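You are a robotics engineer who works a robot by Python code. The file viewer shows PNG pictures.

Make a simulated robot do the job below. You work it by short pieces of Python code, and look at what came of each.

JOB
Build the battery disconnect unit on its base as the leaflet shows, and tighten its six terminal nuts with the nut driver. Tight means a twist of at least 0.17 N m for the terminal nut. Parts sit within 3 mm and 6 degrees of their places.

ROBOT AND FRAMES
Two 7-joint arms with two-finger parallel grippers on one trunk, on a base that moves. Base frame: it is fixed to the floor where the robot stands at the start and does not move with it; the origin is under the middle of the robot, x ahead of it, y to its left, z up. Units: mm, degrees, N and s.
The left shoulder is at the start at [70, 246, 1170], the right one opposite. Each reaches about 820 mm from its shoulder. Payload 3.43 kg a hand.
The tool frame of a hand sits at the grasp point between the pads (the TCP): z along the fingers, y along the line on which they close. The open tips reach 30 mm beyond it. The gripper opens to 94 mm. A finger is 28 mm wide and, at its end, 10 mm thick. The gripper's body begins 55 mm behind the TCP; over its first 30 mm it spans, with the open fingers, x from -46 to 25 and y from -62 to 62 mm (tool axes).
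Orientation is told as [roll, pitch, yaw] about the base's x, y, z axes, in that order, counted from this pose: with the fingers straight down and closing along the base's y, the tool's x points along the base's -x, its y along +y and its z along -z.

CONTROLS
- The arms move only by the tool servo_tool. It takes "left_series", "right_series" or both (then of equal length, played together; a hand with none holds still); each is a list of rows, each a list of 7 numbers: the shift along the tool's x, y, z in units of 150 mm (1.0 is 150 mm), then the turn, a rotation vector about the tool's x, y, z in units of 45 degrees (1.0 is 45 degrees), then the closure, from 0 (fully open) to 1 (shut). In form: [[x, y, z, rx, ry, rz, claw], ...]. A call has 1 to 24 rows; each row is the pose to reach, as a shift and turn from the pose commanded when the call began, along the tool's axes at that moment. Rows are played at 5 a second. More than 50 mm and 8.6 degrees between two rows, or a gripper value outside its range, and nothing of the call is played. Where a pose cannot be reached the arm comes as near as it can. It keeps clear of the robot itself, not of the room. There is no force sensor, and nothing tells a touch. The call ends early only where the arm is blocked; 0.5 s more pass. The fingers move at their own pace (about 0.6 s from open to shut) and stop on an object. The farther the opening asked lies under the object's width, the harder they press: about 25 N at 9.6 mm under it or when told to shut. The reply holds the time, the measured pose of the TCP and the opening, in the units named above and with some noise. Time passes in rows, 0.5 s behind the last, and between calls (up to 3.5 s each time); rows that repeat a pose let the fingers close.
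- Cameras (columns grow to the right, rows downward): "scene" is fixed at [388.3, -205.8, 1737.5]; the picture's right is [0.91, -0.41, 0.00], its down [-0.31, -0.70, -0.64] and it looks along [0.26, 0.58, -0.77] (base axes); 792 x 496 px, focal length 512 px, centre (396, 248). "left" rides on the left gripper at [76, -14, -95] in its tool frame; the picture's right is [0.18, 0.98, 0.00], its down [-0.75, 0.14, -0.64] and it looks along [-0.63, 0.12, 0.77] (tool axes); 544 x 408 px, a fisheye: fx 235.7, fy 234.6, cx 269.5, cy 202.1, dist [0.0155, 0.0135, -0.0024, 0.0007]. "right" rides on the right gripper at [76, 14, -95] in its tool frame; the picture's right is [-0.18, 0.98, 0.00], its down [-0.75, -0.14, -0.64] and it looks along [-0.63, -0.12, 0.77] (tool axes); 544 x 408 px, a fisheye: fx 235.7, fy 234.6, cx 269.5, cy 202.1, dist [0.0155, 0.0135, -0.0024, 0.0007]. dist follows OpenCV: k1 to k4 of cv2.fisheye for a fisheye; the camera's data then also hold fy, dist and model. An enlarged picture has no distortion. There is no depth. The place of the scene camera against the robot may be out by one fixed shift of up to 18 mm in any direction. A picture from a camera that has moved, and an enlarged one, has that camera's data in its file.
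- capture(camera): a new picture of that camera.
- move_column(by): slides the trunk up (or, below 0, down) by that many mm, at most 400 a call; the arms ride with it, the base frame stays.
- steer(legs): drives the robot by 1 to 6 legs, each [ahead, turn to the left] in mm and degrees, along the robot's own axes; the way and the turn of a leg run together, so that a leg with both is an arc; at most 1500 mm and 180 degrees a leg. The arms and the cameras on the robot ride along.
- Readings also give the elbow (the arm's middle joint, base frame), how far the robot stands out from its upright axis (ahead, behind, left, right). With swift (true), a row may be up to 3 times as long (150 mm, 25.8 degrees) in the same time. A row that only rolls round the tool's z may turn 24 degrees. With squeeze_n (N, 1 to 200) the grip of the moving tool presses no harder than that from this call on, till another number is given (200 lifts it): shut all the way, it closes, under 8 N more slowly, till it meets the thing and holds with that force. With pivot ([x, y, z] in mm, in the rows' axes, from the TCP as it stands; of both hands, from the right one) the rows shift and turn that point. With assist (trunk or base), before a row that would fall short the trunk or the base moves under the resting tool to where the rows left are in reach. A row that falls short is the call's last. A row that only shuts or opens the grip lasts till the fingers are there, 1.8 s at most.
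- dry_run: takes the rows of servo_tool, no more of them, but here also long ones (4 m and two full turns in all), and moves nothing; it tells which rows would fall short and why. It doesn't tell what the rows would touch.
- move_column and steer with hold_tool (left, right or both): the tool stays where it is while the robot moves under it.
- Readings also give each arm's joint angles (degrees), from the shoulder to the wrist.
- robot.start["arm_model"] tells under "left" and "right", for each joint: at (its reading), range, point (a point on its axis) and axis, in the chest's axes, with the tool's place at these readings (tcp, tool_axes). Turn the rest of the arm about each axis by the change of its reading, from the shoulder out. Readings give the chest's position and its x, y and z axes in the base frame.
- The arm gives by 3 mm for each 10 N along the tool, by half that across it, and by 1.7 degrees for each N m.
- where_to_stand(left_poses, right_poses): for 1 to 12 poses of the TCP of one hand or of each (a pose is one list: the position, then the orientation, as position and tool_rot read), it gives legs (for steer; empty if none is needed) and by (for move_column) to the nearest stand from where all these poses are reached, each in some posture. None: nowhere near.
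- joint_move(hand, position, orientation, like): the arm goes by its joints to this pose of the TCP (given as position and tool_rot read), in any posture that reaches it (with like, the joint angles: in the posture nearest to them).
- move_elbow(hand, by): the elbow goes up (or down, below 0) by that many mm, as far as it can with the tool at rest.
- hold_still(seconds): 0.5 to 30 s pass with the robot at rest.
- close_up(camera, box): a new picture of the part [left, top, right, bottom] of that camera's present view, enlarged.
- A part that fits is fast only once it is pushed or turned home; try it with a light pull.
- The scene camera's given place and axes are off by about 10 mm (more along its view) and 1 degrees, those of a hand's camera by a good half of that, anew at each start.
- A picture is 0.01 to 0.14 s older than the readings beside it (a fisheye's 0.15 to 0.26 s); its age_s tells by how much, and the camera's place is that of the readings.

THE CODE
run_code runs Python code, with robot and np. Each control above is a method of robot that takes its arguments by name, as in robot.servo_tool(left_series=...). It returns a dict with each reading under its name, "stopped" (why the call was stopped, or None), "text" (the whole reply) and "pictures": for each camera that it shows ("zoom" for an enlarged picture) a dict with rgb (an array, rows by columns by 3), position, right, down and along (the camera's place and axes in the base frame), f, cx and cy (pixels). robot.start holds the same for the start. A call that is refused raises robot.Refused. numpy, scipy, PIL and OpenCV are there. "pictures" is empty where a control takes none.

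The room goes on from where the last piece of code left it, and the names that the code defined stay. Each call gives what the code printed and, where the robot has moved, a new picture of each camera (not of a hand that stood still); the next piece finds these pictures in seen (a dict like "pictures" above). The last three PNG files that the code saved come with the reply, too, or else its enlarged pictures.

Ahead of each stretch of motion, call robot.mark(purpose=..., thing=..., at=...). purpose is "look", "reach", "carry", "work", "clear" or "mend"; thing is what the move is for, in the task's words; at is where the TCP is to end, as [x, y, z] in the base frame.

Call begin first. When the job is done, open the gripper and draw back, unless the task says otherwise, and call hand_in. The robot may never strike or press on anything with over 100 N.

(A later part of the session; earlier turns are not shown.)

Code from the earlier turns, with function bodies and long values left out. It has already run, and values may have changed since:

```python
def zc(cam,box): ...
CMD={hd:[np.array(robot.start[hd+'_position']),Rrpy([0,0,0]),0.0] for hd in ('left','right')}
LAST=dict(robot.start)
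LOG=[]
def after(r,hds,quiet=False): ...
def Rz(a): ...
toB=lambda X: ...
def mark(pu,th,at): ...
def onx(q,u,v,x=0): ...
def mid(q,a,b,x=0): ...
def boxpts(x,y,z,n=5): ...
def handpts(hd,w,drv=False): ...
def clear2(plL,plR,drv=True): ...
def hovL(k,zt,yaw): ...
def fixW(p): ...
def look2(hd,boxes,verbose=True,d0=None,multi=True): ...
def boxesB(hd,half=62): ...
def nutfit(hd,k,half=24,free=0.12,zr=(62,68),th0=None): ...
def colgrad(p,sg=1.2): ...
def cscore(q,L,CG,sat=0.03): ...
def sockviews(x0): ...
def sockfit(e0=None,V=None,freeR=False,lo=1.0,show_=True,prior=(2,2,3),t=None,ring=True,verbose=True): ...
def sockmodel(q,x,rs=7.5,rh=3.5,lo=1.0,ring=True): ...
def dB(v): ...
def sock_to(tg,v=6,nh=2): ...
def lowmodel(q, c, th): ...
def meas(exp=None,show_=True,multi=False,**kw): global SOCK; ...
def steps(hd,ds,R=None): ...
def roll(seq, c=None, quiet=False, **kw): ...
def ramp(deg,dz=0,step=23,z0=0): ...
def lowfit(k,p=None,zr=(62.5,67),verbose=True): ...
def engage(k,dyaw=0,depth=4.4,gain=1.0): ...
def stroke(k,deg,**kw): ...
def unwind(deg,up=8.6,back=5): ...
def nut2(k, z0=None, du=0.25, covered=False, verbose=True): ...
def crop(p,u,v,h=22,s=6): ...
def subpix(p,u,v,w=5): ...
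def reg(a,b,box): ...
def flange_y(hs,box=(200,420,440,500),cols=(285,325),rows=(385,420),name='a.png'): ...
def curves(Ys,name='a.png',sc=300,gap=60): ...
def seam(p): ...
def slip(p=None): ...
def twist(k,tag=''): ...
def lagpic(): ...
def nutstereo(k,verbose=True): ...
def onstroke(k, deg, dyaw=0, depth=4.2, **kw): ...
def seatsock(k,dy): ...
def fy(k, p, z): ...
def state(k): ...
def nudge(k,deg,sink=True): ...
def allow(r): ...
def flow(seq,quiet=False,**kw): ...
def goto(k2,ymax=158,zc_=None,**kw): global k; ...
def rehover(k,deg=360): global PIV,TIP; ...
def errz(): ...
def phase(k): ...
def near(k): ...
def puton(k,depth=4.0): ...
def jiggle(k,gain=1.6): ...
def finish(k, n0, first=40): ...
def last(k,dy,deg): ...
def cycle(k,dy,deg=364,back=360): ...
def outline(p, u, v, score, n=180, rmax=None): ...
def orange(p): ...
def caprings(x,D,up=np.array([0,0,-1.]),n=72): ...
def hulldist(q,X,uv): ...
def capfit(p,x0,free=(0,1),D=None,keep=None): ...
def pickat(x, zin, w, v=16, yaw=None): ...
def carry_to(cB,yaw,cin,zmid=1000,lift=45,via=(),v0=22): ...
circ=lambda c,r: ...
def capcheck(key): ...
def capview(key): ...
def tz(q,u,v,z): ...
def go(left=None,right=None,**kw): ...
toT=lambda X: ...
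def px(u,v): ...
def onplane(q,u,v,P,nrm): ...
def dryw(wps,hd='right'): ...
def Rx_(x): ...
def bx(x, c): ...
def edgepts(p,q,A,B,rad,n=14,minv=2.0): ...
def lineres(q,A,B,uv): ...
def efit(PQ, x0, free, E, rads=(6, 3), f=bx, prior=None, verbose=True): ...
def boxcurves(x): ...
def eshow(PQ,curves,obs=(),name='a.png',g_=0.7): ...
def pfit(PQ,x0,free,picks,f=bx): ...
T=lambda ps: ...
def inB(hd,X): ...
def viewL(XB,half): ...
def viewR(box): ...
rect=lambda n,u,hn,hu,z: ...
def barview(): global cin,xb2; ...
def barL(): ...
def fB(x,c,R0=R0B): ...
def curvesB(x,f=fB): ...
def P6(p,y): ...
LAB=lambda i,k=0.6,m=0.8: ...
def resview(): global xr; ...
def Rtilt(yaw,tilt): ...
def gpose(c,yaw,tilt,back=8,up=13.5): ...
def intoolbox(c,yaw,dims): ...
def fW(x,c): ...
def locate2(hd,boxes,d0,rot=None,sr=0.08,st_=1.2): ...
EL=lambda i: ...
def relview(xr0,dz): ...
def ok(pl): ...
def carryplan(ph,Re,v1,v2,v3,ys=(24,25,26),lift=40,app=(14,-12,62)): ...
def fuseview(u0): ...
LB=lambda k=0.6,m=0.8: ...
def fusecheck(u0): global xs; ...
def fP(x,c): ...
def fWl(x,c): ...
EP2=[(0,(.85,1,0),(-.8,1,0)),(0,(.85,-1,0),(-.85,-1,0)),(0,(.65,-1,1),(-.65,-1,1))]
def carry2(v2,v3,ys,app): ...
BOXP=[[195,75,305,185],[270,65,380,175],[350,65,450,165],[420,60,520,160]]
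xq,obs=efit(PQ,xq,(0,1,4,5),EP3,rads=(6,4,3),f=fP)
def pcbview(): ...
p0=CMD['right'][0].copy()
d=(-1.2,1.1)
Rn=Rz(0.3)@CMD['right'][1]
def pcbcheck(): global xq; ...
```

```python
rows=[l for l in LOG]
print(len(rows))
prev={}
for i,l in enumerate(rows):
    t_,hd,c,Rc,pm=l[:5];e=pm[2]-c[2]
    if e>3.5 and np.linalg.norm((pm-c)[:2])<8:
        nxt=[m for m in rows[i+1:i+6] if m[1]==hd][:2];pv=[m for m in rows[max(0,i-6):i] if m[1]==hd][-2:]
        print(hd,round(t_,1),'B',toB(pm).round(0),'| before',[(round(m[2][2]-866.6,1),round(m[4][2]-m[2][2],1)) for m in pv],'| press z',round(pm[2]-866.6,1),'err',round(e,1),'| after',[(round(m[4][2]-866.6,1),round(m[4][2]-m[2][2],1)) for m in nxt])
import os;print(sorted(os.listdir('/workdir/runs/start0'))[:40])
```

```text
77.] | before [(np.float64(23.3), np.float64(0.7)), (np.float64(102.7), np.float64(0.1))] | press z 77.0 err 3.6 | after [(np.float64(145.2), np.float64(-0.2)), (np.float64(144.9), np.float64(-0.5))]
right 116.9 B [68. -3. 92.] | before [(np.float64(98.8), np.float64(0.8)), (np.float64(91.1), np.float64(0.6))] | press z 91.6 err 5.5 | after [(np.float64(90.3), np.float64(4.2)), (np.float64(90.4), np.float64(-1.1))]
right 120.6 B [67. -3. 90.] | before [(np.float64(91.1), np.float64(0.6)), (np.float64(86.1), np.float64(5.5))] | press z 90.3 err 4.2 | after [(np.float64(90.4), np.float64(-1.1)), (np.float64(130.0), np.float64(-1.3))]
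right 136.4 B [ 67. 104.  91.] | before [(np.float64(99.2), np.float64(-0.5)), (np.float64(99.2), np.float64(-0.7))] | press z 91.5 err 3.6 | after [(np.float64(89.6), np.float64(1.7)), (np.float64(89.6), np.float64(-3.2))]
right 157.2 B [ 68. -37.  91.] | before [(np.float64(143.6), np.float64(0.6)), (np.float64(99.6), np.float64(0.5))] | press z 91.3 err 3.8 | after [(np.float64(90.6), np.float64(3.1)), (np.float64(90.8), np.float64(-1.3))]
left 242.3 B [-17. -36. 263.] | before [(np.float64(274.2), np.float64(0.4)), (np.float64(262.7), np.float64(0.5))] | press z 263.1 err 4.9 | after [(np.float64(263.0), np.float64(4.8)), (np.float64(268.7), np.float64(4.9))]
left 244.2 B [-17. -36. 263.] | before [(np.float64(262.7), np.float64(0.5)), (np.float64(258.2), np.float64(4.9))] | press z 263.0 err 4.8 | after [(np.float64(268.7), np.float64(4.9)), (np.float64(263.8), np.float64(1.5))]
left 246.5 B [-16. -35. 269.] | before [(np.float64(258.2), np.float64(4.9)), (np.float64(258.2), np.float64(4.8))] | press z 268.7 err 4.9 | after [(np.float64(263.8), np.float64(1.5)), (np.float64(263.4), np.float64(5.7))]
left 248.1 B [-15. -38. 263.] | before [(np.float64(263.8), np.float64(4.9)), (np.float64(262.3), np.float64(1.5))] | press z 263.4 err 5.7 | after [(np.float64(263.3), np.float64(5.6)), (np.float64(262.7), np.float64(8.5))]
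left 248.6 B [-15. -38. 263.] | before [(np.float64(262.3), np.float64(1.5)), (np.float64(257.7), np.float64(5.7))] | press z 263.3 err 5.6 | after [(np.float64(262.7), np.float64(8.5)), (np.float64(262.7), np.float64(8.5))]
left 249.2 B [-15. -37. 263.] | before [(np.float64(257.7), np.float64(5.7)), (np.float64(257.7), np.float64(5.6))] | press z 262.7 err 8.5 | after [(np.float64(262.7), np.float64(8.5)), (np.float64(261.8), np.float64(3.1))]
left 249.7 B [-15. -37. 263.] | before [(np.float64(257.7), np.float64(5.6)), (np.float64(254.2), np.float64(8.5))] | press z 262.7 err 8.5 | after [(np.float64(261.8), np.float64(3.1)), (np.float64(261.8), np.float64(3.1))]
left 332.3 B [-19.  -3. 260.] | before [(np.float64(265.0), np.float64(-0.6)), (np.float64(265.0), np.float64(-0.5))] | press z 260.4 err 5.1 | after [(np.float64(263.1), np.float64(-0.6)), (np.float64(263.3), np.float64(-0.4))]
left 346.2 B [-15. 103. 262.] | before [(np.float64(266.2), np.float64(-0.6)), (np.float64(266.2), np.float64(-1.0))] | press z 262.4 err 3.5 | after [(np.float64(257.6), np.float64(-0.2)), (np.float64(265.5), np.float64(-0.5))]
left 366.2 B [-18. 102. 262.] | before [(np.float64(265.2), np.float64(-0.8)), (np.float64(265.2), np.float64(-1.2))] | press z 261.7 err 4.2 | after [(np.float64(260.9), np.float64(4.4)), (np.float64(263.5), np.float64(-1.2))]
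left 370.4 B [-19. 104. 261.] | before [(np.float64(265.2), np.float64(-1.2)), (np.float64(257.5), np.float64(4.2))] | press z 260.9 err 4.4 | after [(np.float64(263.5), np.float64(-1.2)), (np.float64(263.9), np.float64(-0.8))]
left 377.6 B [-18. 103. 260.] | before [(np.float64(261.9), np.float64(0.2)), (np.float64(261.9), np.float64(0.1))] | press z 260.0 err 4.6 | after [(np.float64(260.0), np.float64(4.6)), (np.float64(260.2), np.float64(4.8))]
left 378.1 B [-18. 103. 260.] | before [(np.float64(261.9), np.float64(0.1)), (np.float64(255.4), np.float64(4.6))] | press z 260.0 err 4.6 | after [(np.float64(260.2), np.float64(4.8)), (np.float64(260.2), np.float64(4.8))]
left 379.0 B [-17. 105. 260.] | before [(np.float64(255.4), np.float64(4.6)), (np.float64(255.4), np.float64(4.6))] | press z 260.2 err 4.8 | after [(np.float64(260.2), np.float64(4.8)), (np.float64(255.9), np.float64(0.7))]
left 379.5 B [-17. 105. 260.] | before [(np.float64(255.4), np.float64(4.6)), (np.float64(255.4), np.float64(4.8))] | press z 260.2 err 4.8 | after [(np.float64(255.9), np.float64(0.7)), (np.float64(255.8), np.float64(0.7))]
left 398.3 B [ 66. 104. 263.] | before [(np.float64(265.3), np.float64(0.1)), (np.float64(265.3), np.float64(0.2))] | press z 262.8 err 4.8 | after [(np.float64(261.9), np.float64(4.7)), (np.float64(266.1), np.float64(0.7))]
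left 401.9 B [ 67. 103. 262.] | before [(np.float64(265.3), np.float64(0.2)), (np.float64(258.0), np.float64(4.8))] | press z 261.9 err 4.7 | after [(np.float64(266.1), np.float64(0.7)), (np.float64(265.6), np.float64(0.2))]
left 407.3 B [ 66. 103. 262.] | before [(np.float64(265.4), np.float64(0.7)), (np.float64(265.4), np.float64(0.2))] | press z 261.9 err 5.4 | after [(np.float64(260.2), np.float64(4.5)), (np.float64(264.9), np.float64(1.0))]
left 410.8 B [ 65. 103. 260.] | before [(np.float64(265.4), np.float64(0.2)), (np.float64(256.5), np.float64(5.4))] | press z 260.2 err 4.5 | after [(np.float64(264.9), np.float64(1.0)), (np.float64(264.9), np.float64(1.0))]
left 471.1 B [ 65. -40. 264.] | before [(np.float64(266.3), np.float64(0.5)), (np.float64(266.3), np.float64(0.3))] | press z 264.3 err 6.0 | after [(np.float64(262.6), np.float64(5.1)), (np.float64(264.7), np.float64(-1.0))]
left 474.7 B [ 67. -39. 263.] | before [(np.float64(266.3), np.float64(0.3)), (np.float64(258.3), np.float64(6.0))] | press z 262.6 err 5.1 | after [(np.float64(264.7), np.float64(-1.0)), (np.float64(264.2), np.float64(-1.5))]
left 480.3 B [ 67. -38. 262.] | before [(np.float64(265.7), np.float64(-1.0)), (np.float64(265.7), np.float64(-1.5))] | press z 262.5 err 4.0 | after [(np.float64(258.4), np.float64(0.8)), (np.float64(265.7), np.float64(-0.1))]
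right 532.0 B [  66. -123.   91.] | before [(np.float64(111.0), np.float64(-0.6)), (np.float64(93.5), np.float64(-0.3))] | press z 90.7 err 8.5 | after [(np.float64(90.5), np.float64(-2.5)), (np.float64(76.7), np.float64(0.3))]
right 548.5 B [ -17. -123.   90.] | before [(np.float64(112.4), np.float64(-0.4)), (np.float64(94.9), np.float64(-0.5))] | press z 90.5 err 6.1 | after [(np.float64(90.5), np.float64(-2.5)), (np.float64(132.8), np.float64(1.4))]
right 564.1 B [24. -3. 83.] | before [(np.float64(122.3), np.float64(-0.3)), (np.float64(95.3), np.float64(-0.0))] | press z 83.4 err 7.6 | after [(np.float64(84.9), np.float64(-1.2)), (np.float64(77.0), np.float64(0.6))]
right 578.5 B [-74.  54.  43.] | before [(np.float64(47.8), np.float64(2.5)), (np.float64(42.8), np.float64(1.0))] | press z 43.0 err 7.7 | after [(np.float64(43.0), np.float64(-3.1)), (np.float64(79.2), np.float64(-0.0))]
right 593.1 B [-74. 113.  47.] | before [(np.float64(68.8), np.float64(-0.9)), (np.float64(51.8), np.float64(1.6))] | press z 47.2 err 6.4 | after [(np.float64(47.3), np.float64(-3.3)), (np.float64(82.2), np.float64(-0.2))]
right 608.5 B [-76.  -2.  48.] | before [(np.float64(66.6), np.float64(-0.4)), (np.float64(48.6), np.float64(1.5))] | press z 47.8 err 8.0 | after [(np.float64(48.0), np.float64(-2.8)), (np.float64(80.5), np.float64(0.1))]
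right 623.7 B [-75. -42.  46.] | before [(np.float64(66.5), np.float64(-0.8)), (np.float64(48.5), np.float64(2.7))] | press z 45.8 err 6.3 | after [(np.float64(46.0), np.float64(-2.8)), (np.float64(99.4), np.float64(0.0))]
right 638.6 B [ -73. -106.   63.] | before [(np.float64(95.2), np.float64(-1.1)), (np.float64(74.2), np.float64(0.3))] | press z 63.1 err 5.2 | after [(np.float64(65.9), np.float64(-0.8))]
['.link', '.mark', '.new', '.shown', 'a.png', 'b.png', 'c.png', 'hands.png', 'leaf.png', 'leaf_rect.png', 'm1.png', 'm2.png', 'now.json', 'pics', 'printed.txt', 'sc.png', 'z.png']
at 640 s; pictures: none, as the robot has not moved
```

```python
for l in LOG:
    if l[0]<115 and l[1]=='right' or (l[0]<115 and np.linalg.norm(toB(l[4])[:2])<150): print(l[1],round(l[0],1),'B',toB(l[4]).round(1),'cmdz',round(l[2][2]-866.6,1),'err',(l[4]-l[2]).round(1))
fs=sorted(os.listdir('/workdir/runs/start0/pics'));print(len(fs),fs[:5],fs[-12:])
```

```text
right 14.9 B [-124.9    4.   337.9] cmdz 338.0 err [ 0.  -2.9 -0.1]
right 19.4 B [ 226.5 -331.5  164.3] cmdz 163.4 err [ 1.1 -0.   0.9]
right 22.2 B [ 236.5 -336.1   44.8] cmdz 43.9 err [0.1 0.8 0.9]
right 25.9 B [ 66.1 -19.1  75.8] cmdz 75.4 err [0.  0.3 0.4]
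right 27.4 B [ 67.7 -20.7  52.3] cmdz 46.6 err [-0.2  0.5  5.7]
right 28.1 B [ 67.7 -20.6  52.2] cmdz 43.6 err [-0.2  0.6  8.6]
right 29.2 B [ 67.7 -20.8  52.4] cmdz 51.7 err [-0.2  0.4  0.7]
right 31.0 B [ 67.5 -21.7 118.6] cmdz 119.7 err [ 0.1 -0.5 -1.1]
right 36.3 B [-102.2 -874.5  108.4] cmdz 108.9 err [ 0.8  0.5 -0.5]
right 38.5 B [-102.2 -873.9   44.2] cmdz 43.4 err [ 0.7 -0.7  0.8]
right 43.9 B [-16.6 -20.   76.1] cmdz 76.0 err [0.1 1.1 0.1]
right 45.4 B [-15.6 -21.1  52.5] cmdz 44.6 err [-0.3  0.2  7.9]
right 46.7 B [-15.4 -21.   52.8] cmdz 53.9 err [-0.1  0.4 -1.1]
right 47.4 B [-15.2 -20.9  53. ] cmdz 55.2 err [ 0.   0.6 -2.2]
right 49.4 B [-15.1 -21.6 157.7] cmdz 157.7 err [ 0.4  0.  -0. ]
right 51.5 B [ 59.8  11.2 157.7] cmdz 157.7 err [-1.1  1.8 -0. ]
left 54.7 B [69.9 48.4 98. ] cmdz 99.0 err [ 0.3 -1.6 -1. ]
right 54.7 B [309.  -88.   98.3] cmdz 98.4 err [-0.6 -2.7 -0.1]
left 56.4 B [68.7 49.1 80.3] cmdz 79.0 err [ 0.9 -1.2  1.3]
right 56.4 B [310.2 -85.2  33.3] cmdz 30.9 err [-0.7 -1.6  2.4]
left 57.1 B [68.6 49.  80.2] cmdz 75.5 err [ 0.9 -1.3  4.7]
left 58.4 B [67.4 50.7 82.7] cmdz 82.5 err [-1.  -0.3  0.2]
right 66.3 B [-18.2  52.2  98.9] cmdz 97.8 err [-2.   0.3  1.1]
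right 68.1 B [-16.8  48.7  77.6] cmdz 73.7 err [-0.9 -1.8  3.9]
right 69.8 B [-16.6  50.1 136.7] cmdz 136.2 err [-1.4 -0.5  0.5]
right 73.6 B [ 311.  -426.9   86.9] cmdz 87.5 err [-0.7 -1.3 -0.6]
right 76.1 B [ 309.1 -436.3   26.7] cmdz 25.7 err [-0.4 -2.2  1. ]
right 80.8 B [ 64.4 -81.8 106.3] cmdz 105.2 err [-0.7 -1.4  1.1]
right 82.8 B [ 64.7 -80.   80.7] cmdz 75.4 err [-1.  -0.9  5.3]
right 84.4 B [ 64.2 -80.7 131.4] cmdz 132.4 err [-1.1 -1.8 -1. ]
right 88.9 B [ 102.5 -827.8   80.6] cmdz 80.4 err [ 0.1 -2.2  0.2]
right 91.2 B [ 101.9 -824.8   24. ] cmdz 23.3 err [-0.4 -1.7  0.7]
right 96.0 B [-18.2 -81.2 102.8] cmdz 102.7 err [-2.  -1.9  0.1]
right 98.0 B [-16.2 -80.5  77. ] cmdz 73.4 err [-0.9 -1.7  3.6]
right 99.7 B [-16.2 -80.3 145.2] cmdz 145.4 err [-1.  -1.5 -0.2]
right 101.4 B [ -90.9 -112.2  144.9] cmdz 145.4 err [ 1.2  5.4 -0.5]
right 102.8 B [ -91.6 -114.   199.6] cmdz 200.4 err [ 0.3 -1.6 -0.8]
right 106.9 B [ -89.5 -709.1   57.9] cmdz 56.9 err [-2.  -1.7  1. ]
right 108.2 B [ -83.6 -707.5   34.4] cmdz 32.9 err [ 2.  -1.2  1.5]
right 109.1 B [ -86.1 -706.9   32.7] cmdz 32.9 err [ 0.5 -1.3 -0.2]
right 114.2 B [67.3 -3.2 99.6] cmdz 98.8 err [-1.  -1.9  0.8]
4962 ['000_left.json', '000_left.png', '000_right.json', '000_right.png', '000_scene.json'] ['992_zoom.json', '992_zoom.png', '993_zoom.json', '993_zoom.png', '994_right.json', '994_right.png', '995_zoom.json', '995_zoom.png', '996_zoom.json', '996_zoom.png', '999_left.json', '999_left.png']
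at 640 s; pictures: none, as the robot has not moved
```

```python
tl,Rl=look2('left',boxesB('left'),d0=np.array([-3.8,2.3,-1.4,0,0,0]))
V=[viewL((24,60,50),34),viewL((24,-55,55),34)]
x=np.array([24.1,0,75,0,0,0,170,3.9,75.])
E=[(0,(0.95,1,0),(0.1,1,0)),(0,(0.95,-1,0),(0.1,-1,0)),(0,(1,1,0.05),(1,1,0.55)),(0,(1,-1,0.05),(1,-1,0.55)),(1,(-1,-1,0.05),(-1,-1,0.6)),(1,(-.95,1,0),(-.1,1,0)),(1,(-.95,-1,0),(-.1,-1,0)),(1,(-1,-.6,0),(-1,.6,0))]
x1,obs=efit(V,x,(0,1,2),E,rads=(6,4,3),f=fB)
x2,obs=efit(V,x1,(0,1,2,3,4,5),E,rads=(4,3),f=fB);eshow(V,curvesB(x2),obs,g_=0.6)
print(fB(x2,[(1,0,0),(-1,0,0),(1,0,1),(-1,0,1)]))
import json,glob
js=sorted(glob.glob('/workdir/runs/start0/pics/*_scene.json'),key=lambda s:int(s.split('/')[-1].split('_')[0]));print(len(js),js[-3:],json.load(open(js[-1])))
```

```text
locate n 470 inl 469 med 0.18 d [-4.42  2.18 -1.06 -0.09 -0.38 -0.08] sd [0.26 0.17 0.26 0.03 0.04 0.01]
left toolB [-60.08 226.38 293.  ] rpy [-45.5   -4.6   19.11] off [-3.98  1.94 -0.38] rot off [-0.09 -0.38 -0.08]
fit [ 23.78   0.26  75.28   0.     0.     0.   170.     3.9   75.  ] sd [0.14 0.16 0.2 ] med 0.3 per edge [(14, 0.3), (14, -0.0), (14, -0.4), (14, 0.4), (14, 0.5), (14, -0.2), (14, 0.2), (14, 0.3)]
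fit [ 26.91  -3.55  70.26  -1.29  -1.3   -0.77 170.     3.9   75.  ] sd [1.1  1.32 1.76 0.45 0.41 0.28] med 0.17 per edge [(14, 0.1), (14, -0.1), (14, -0.2), (14, 0.3), (14, -0.0), (14, -0.2), (14, 0.2), (14, 0.0)]
[[ 28.07  81.42  68.35]
 [ 25.74 -88.52  72.16]
 [ 29.76  79.72  -6.61]
 [ 27.43 -90.22  -2.8 ]]
175 ['/workdir/runs/start0/pics/2624_scene.json', '/workdir/runs/start0/pics/2635_scene.json', '/workdir/runs/start0/pics/2646_scene.json'] {'position': [388.3, -205.8, 1737.5], 'right': [0.9138, -0.4062, 0.0], 'down': [-0.313, -0.7041, -0.6373], 'along': [0.2589, 0.5824, -0.7706], 'f': 512.3, 'cx': 396.0, 'cy': 248.0, 'age_s': 0.041}
at 640 s; pictures: a.png
```

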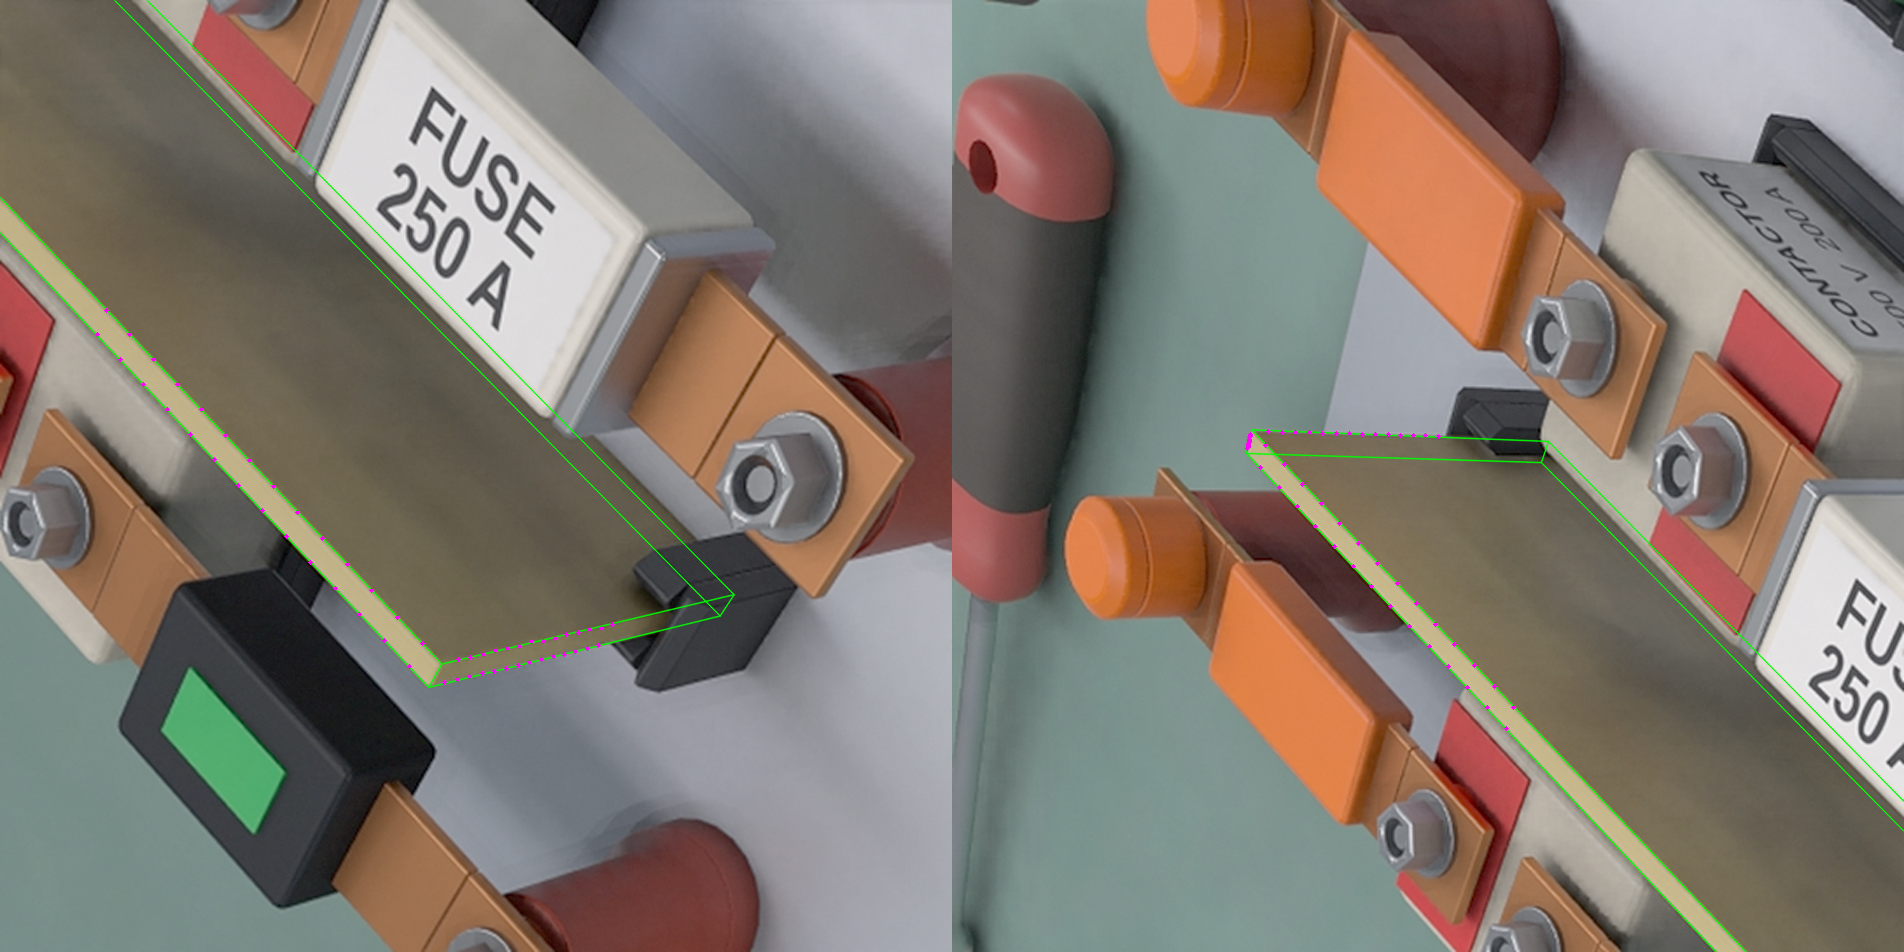

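```python
p0=CMD['right'][0].copy()
mark('mend','board: lift clear and set in again',p0+[0,0,1])
ups=[(0,0,z) for z in (4,10,16,21,23,23)]+[(0,0,z) for z in (20,15.5,11,7,3.5,1.0,0.5)]
r=go(right=steps('right',ups))
pcbcheck()
```

```text
dry 13 every row is in reach
right t 642.7 cmd [407.23 672.32 933.82] err [-1.93 -0.02 -1.02] [-0.23 -0.22  0.14] camerr None w 58.8 q [141.7, -15.0, 22.7, 123.3, -5.1, -19.3, 64.3] chest 1236.8
right n 136 med 0.16 d [-2.54  0.79  1.48 -0.31 -0.05  0.26] sd [0.17 0.11 0.16 0.03 0.06 0.02] toolB [ -75.87 -104.81   68.81] off [-2.39  0.59  1.62]
fit [ 0.26  0.05 11.5   0.   -0.3   0.08 60.    2.4  52.  ] sd [0.03 0.12] med 0.02 per edge [(14, 0.0)]
foot [[ -76.53  -75.11    5.15]
 [ -76.36 -105.11    5.32]
 [ -76.19 -135.11    5.48]
 [ -76.22 -104.83   57.32]]
at 643 s; pictures: scene, a.png
```

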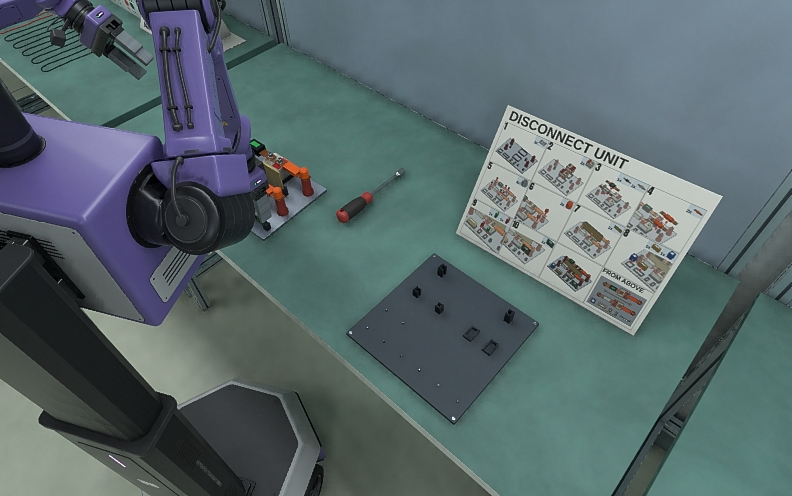

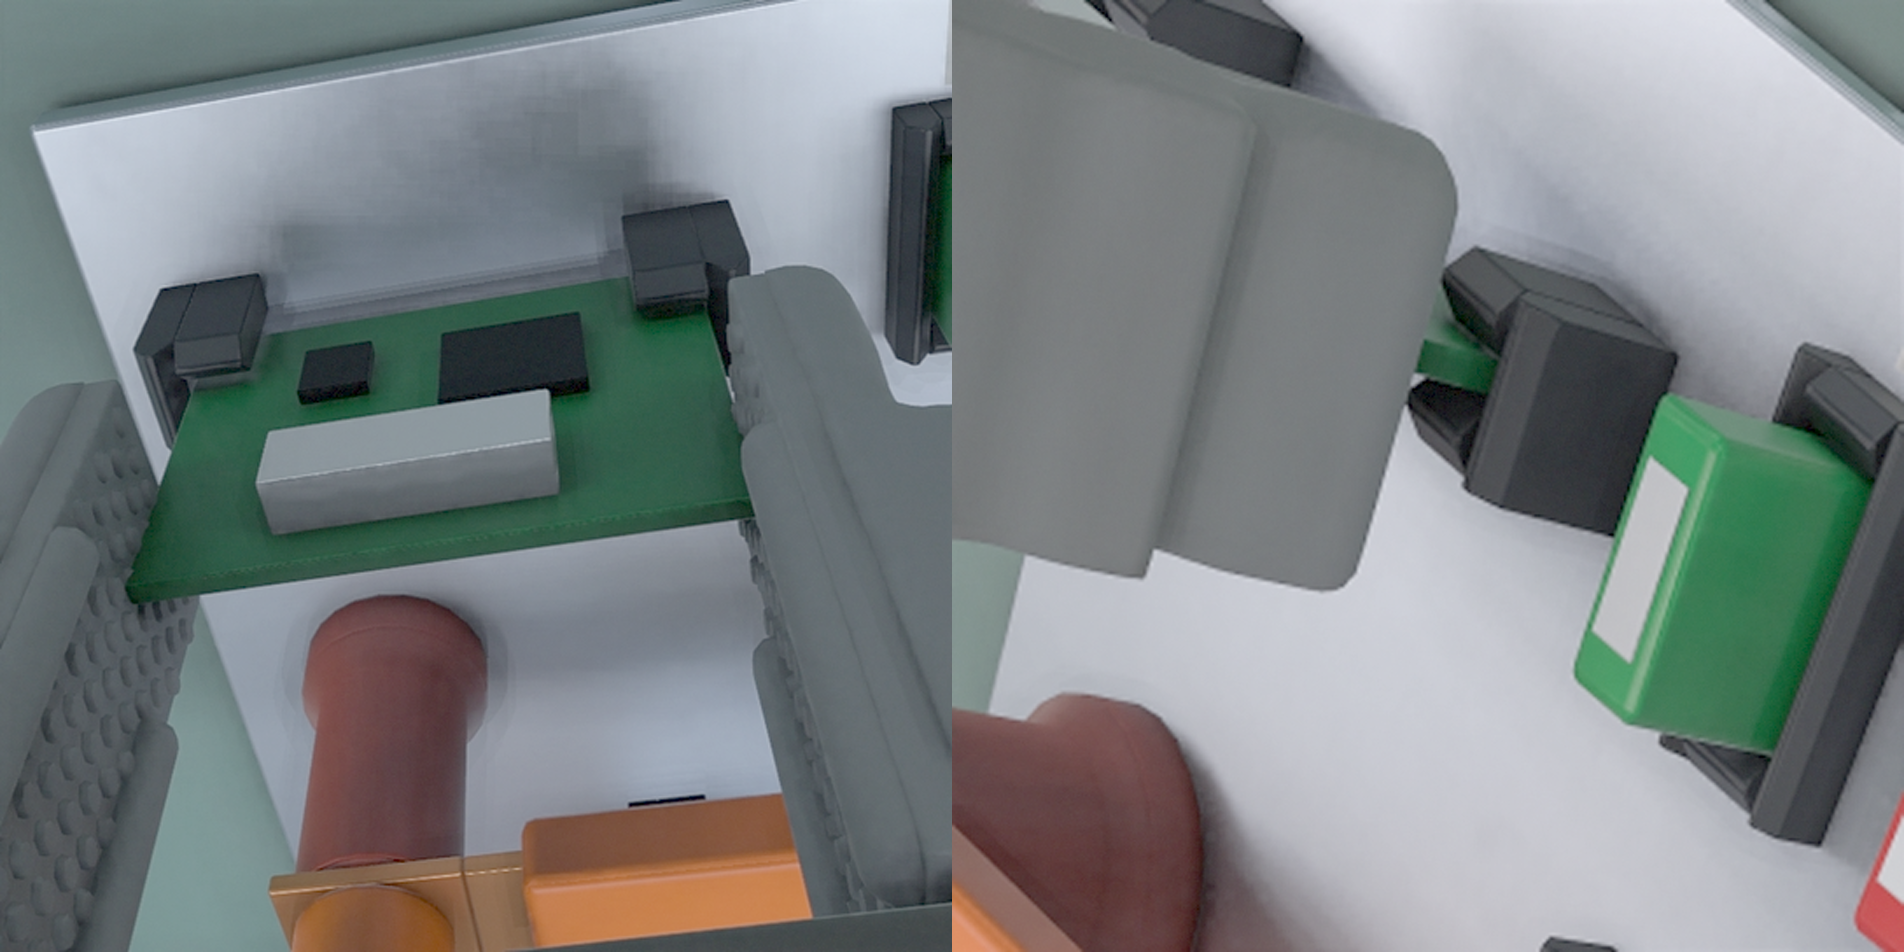

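```python
mark('work','press board home',CMD['right'][0]+[0,0,-3])
r=go(right=steps('right',[(0,0,z) for z in (-2.7,-5.2,-7.7,-10,-11.7,-11.9,-12)]))
pcbcheck();zp=LAST['right_position'][2];print('pressed reading',zp)
up=930.2+1.0+1.5-CMD['right'][0][2] if zp>929.0 else zp+0.5+1.0+1.5-CMD['right'][0][2]
mark('work','light pull on board',CMD['right'][0]+[0,0,up])
r=go(right=steps('right',[(0,0,z) for z in (4,up-3,up-0.6,up-0.1,up)]))
pcbcheck();print('pulled reading',LAST['right_position'][2])
```

```text
dry 7 every row is in reach
right t 644.2 cmd [407.23 672.32 921.82] err [-1.13  0.18  9.08] [ 0.09 -0.39  0.24] camerr None w 58.8 q [140.8, -15.5, 22.2, 122.9, -5.3, -18.5, 64.0] chest 1237.5
right n 129 med 0.21 d [-2.95  0.3   7.37 -0.22 -0.18  0.19] sd [0.17 0.12 0.18 0.04 0.06 0.02] toolB [ -76.08 -105.23   62.85] off [-2.6   0.17  7.65]
fit [ 0.26  0.05 11.5   0.   -0.3   0.07 60.    2.4  52.  ] sd [0.03 0.12] med 0.02 per edge [(14, 0.0)]
foot [[ -76.55  -75.43   -0.76]
 [ -76.41 -105.43   -0.65]
 [ -76.27 -135.43   -0.53]
 [ -76.4  -105.23   51.35]]
pressed reading 930.9
dry 5 every row is in reach
right t 645.4 cmd [407.23 672.32 932.7 ] err [-0.43  0.98 -0.4 ] [-0.18 -0.31  0.24] camerr None w 58.8 q [141.4, -15.2, 22.6, 123.2, -5.0, -19.0, 64.0] chest 1235.6
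right n 128 med 0.14 d [-2.38  0.7  -2.91 -0.3  -0.04  0.23] sd [0.17 0.11 0.17 0.04 0.06 0.02] toolB [ -75.72 -104.92   63.31] off [-2.24  0.48 -2.77]
fit [ 0.25  0.05 11.5   0.   -0.3   0.08 60.    2.4  52.  ] sd [0.03 0.12] med 0.01 per edge [(14, 0.0)]
foot [[ -76.36  -75.21   -0.35]
 [ -76.2  -105.21   -0.19]
 [ -76.04 -135.21   -0.03]
 [ -76.06 -104.94   51.81]]
pulled reading 932.3
at 645 s; pictures: scene, a.png
```

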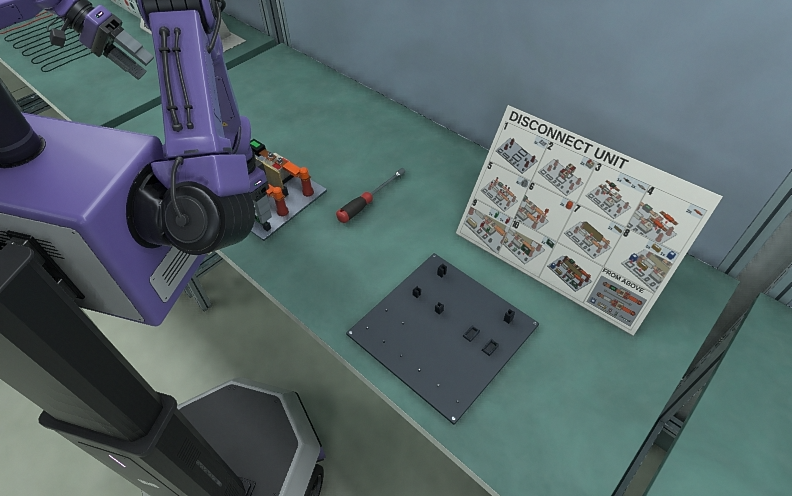

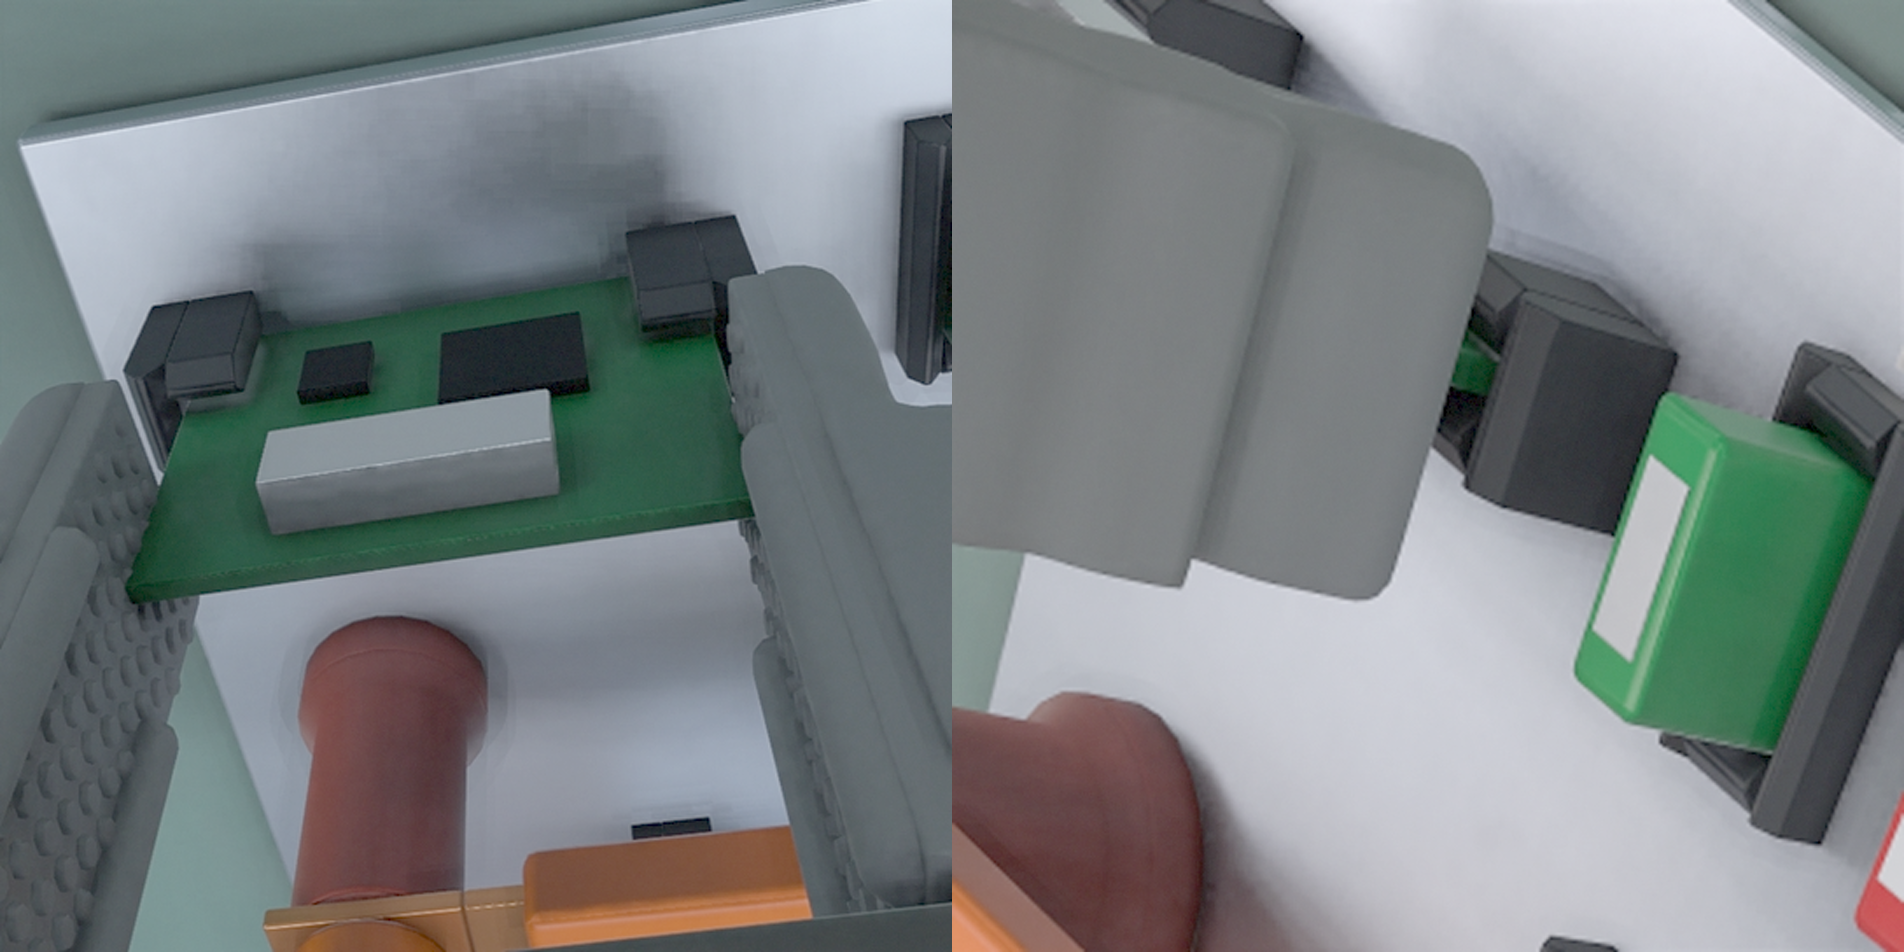

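```python
r=robot.hold_still(seconds=0.6);after(r,['right'])
pcbcheck()
```

```text
right t 646.0 cmd [407.23 672.32 932.7 ] err [-0.33  0.98 -0.2 ] [-0.18 -0.31  0.24] camerr None w 58.8 q [141.4, -15.2, 22.5, 123.2, -5.0, -19.1, 64.0] chest 1235.7
right n 128 med 0.16 d [-2.43  0.74 -1.38 -0.31 -0.05  0.23] sd [0.17 0.12 0.17 0.04 0.06 0.02] toolB [ -75.77 -104.89   64.84] off [-2.29  0.51 -1.24]
fit [ 0.26  0.05 11.5   0.   -0.3   0.07 60.    2.4  52.  ] sd [0.03 0.12] med 0.02 per edge [(14, 0.0)]
foot [[ -76.41  -75.19    1.18]
 [ -76.25 -105.19    1.35]
 [ -76.09 -135.19    1.51]
 [ -76.11 -104.91   53.34]]
at 646 s; pictures: scene, a.png
```

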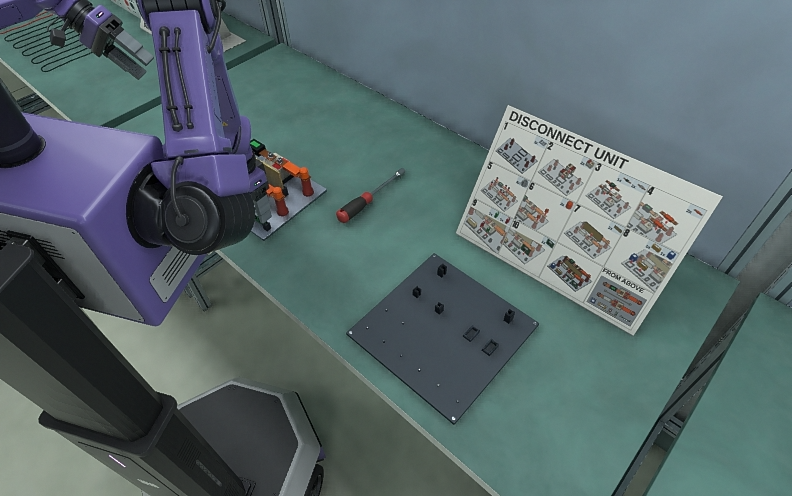

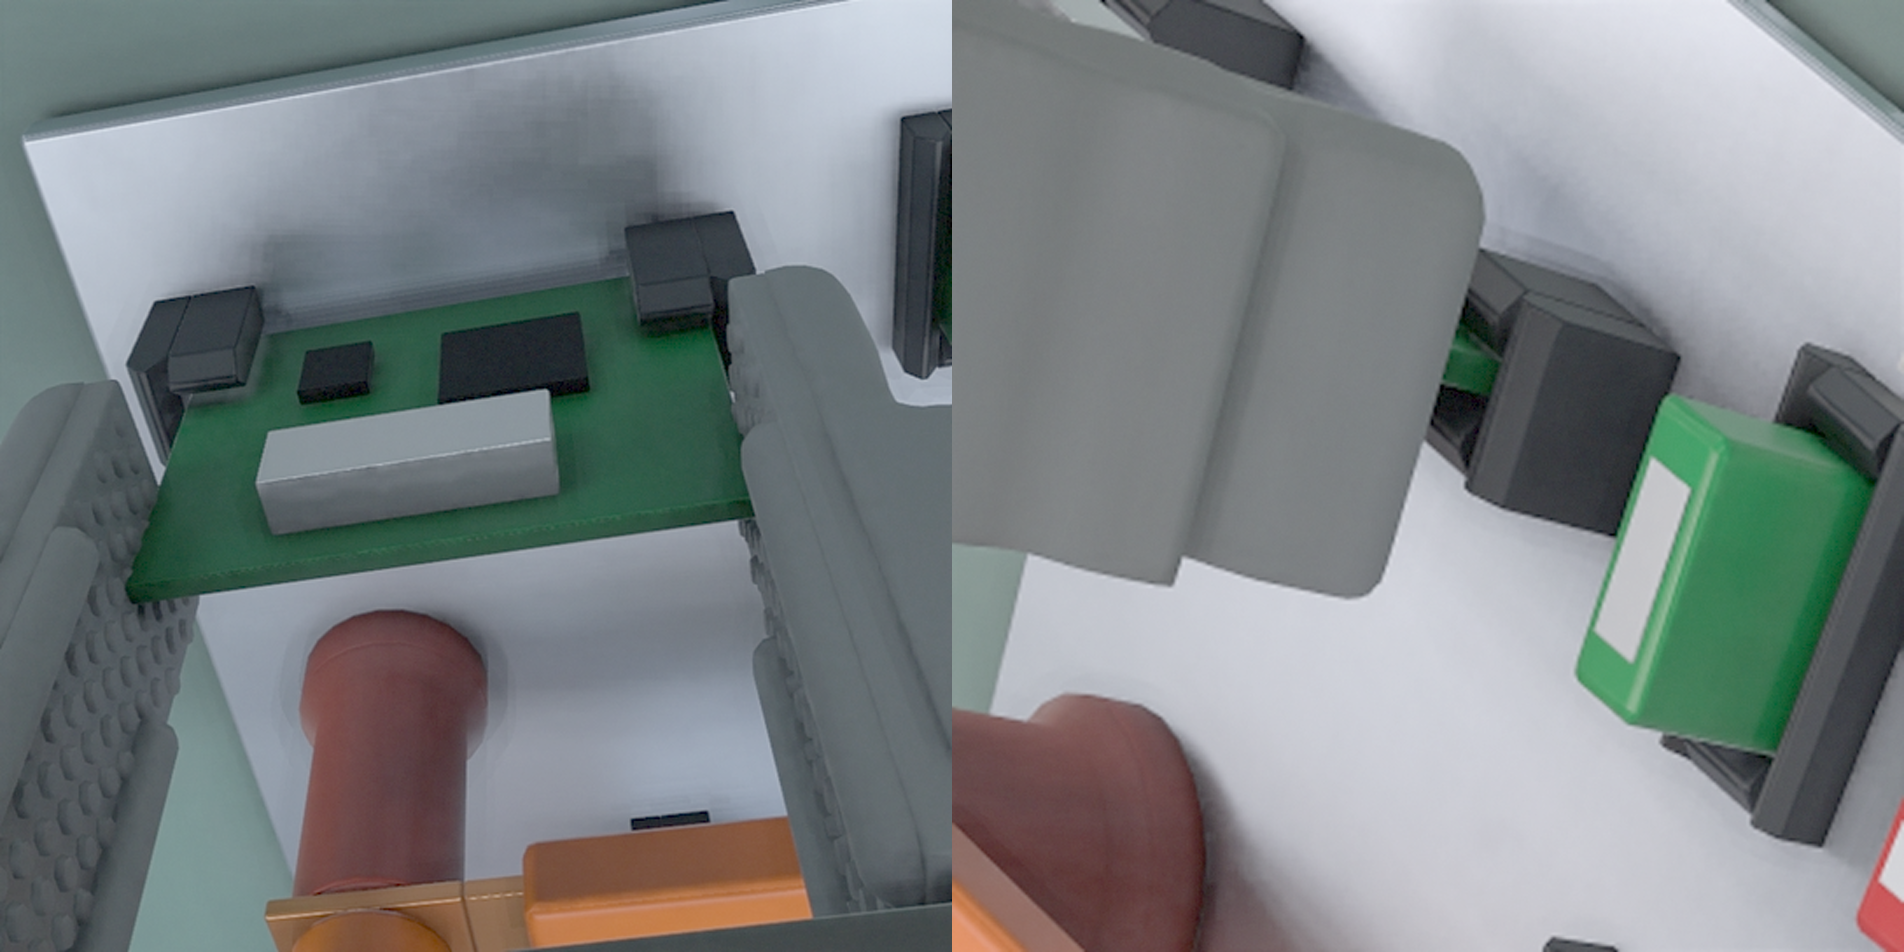

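```python
p0=CMD['right'][0].copy()
mark('mend','board: lift clear and press home again',p0+[0,0,-1.5])
zs=(5,14,24,32,35,34,29,23,18,13,8.5,4.5,1,-2,-5,-8,-11,-13.2,-14.3,-14.5)
r=go(right=steps('right',[(0,-0.1,z) for z in zs]))
pcbcheck()
```

```text
dry 20 every row is in reach
right t 650.1 cmd [407.28 672.23 918.2 ] err [-2.18 -0.73  9.1 ] [-0.   -0.44  0.14] camerr None w 59.4 q [140.5, -15.9, 22.0, 122.7, -4.5, -18.2, 63.2] chest 1236.4
right n 128 med 0.23 d [-3.08  0.35  9.83 -0.23 -0.22  0.14] sd [0.17 0.12 0.18 0.04 0.06 0.02] toolB [ -76.15 -105.35   61.75] off [-2.67  0.15 10.17]
fit [-0.49  0.05 11.5   0.   -0.3   0.1  60.    2.4  52.  ] sd [0.03 0.12] med 0.02 per edge [(14, 0.0)]
foot [[ -75.78  -75.57   -1.87]
 [ -75.68 -105.57   -1.75]
 [ -75.58 -135.57   -1.63]
 [ -75.71 -105.35   50.25]]
at 650 s; pictures: scene, right, a.png
```

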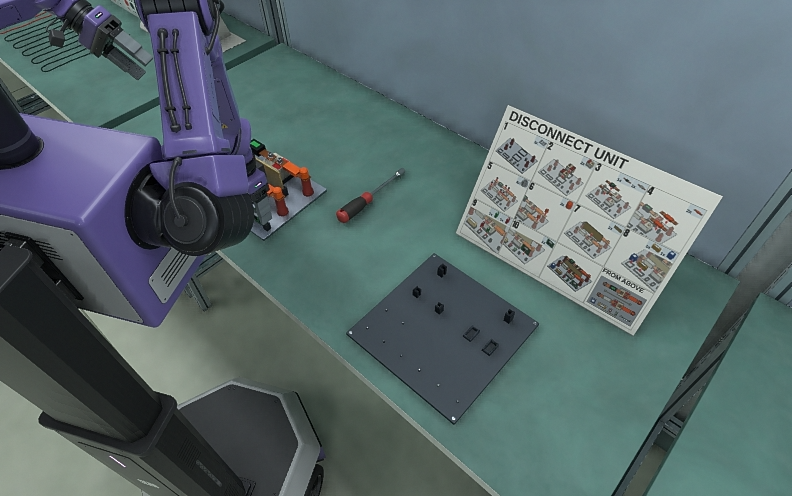

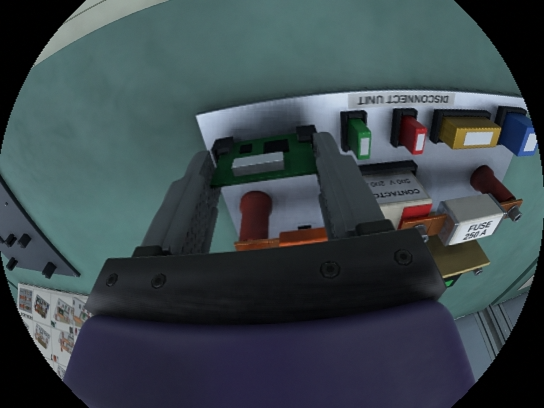

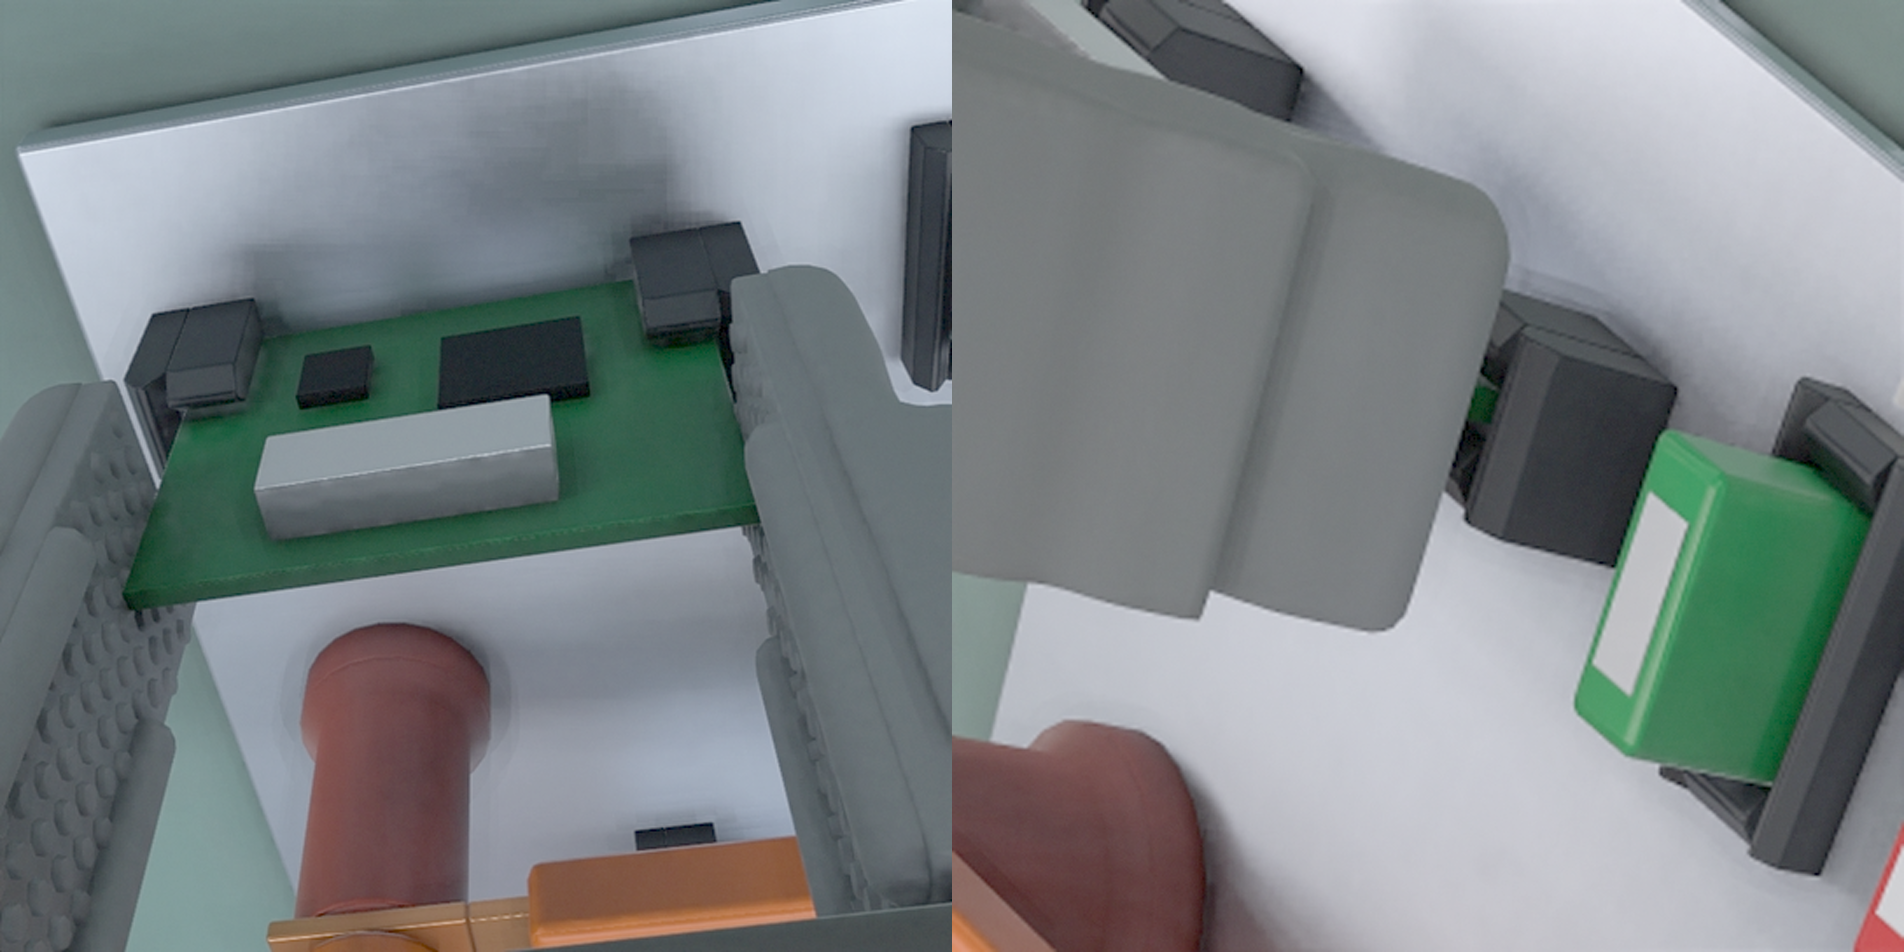

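```python
up=930.2-CMD['right'][0][2]
mark('work','light pull on board',CMD['right'][0]+[0,0,up])
r=go(right=steps('right',[(0,0,z) for z in (4,8,up-1.2,up-0.2,up)]))
r=robot.hold_still(seconds=0.5);after(r,['right'])
def pcbcheck():
    global xq
    locate2('right',BOXP,[-2.3,0.5,LAST['right_position'][2]-CMD['right'][0][2]-0.6,-0.2,0,0],sr=0.1,st_=2)
    pb=[zc('right',[195,100,345,250])];PQ=T(pb);xq[0]=0.26
    xq,obs=efit(PQ,xq,(2,),EP2[:1],rads=(16,6,3),f=fP)
    xq,obs=efit(PQ,xq,(2,4,5),[EP2[0],EP2[2]],rads=(4,3),f=fP)
    V=[viewR([195,95,345,245]),viewL((-76,-80,25),13)];eshow(V,[inB('right',c) for c in curvesB(xq,fP)],g_=0.5)
    print('foot',inB('right',fP(xq,[(1,0,1),(0,0,1),(-1,0,1),(0,0,0)])))
pcbcheck()
```

```text
dry 5 every row is in reach
right t 651.3 cmd [407.28 672.23 930.2 ] err [-1.48 -0.53 -1.2 ] [-0.18 -0.31  0.24] camerr None w 58.9 q [141.1, -15.6, 22.3, 123.1, -4.2, -18.7, 63.2] chest 1236.4
right t 651.8 cmd [407.28 672.23 930.2 ] err [-1.38 -0.43 -1.  ] [-0.18 -0.31  0.24] camerr None w 58.9 q [141.1, -15.6, 22.3, 123.1, -4.2, -18.7, 63.2] chest 1236.5
right n 127 med 0.16 d [-2.43  0.7  -1.22 -0.31 -0.05  0.23] sd [0.17 0.11 0.17 0.04 0.06 0.02] toolB [ -75.76 -105.03   62.5 ] off [-2.28  0.47 -1.08]
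fit [ 0.26  0.05  9.09  0.   -0.3   0.1  60.    2.4  52.  ] sd [0.05] med 0.02 per edge [(14, -0.0)]
fit [ 0.26  0.05  9.09  0.   -0.38  0.11 60.    2.4  52.  ] sd [0.05 0.05 0.1 ] med 0.02 per edge [(14, -0.0), (14, -0.0)]
foot [[ -76.29  -75.33    1.26]
 [ -76.15 -105.32    1.42]
 [ -76.01 -135.32    1.58]
 [ -76.09 -105.04   53.42]]
at 652 s; pictures: scene, a.png
```

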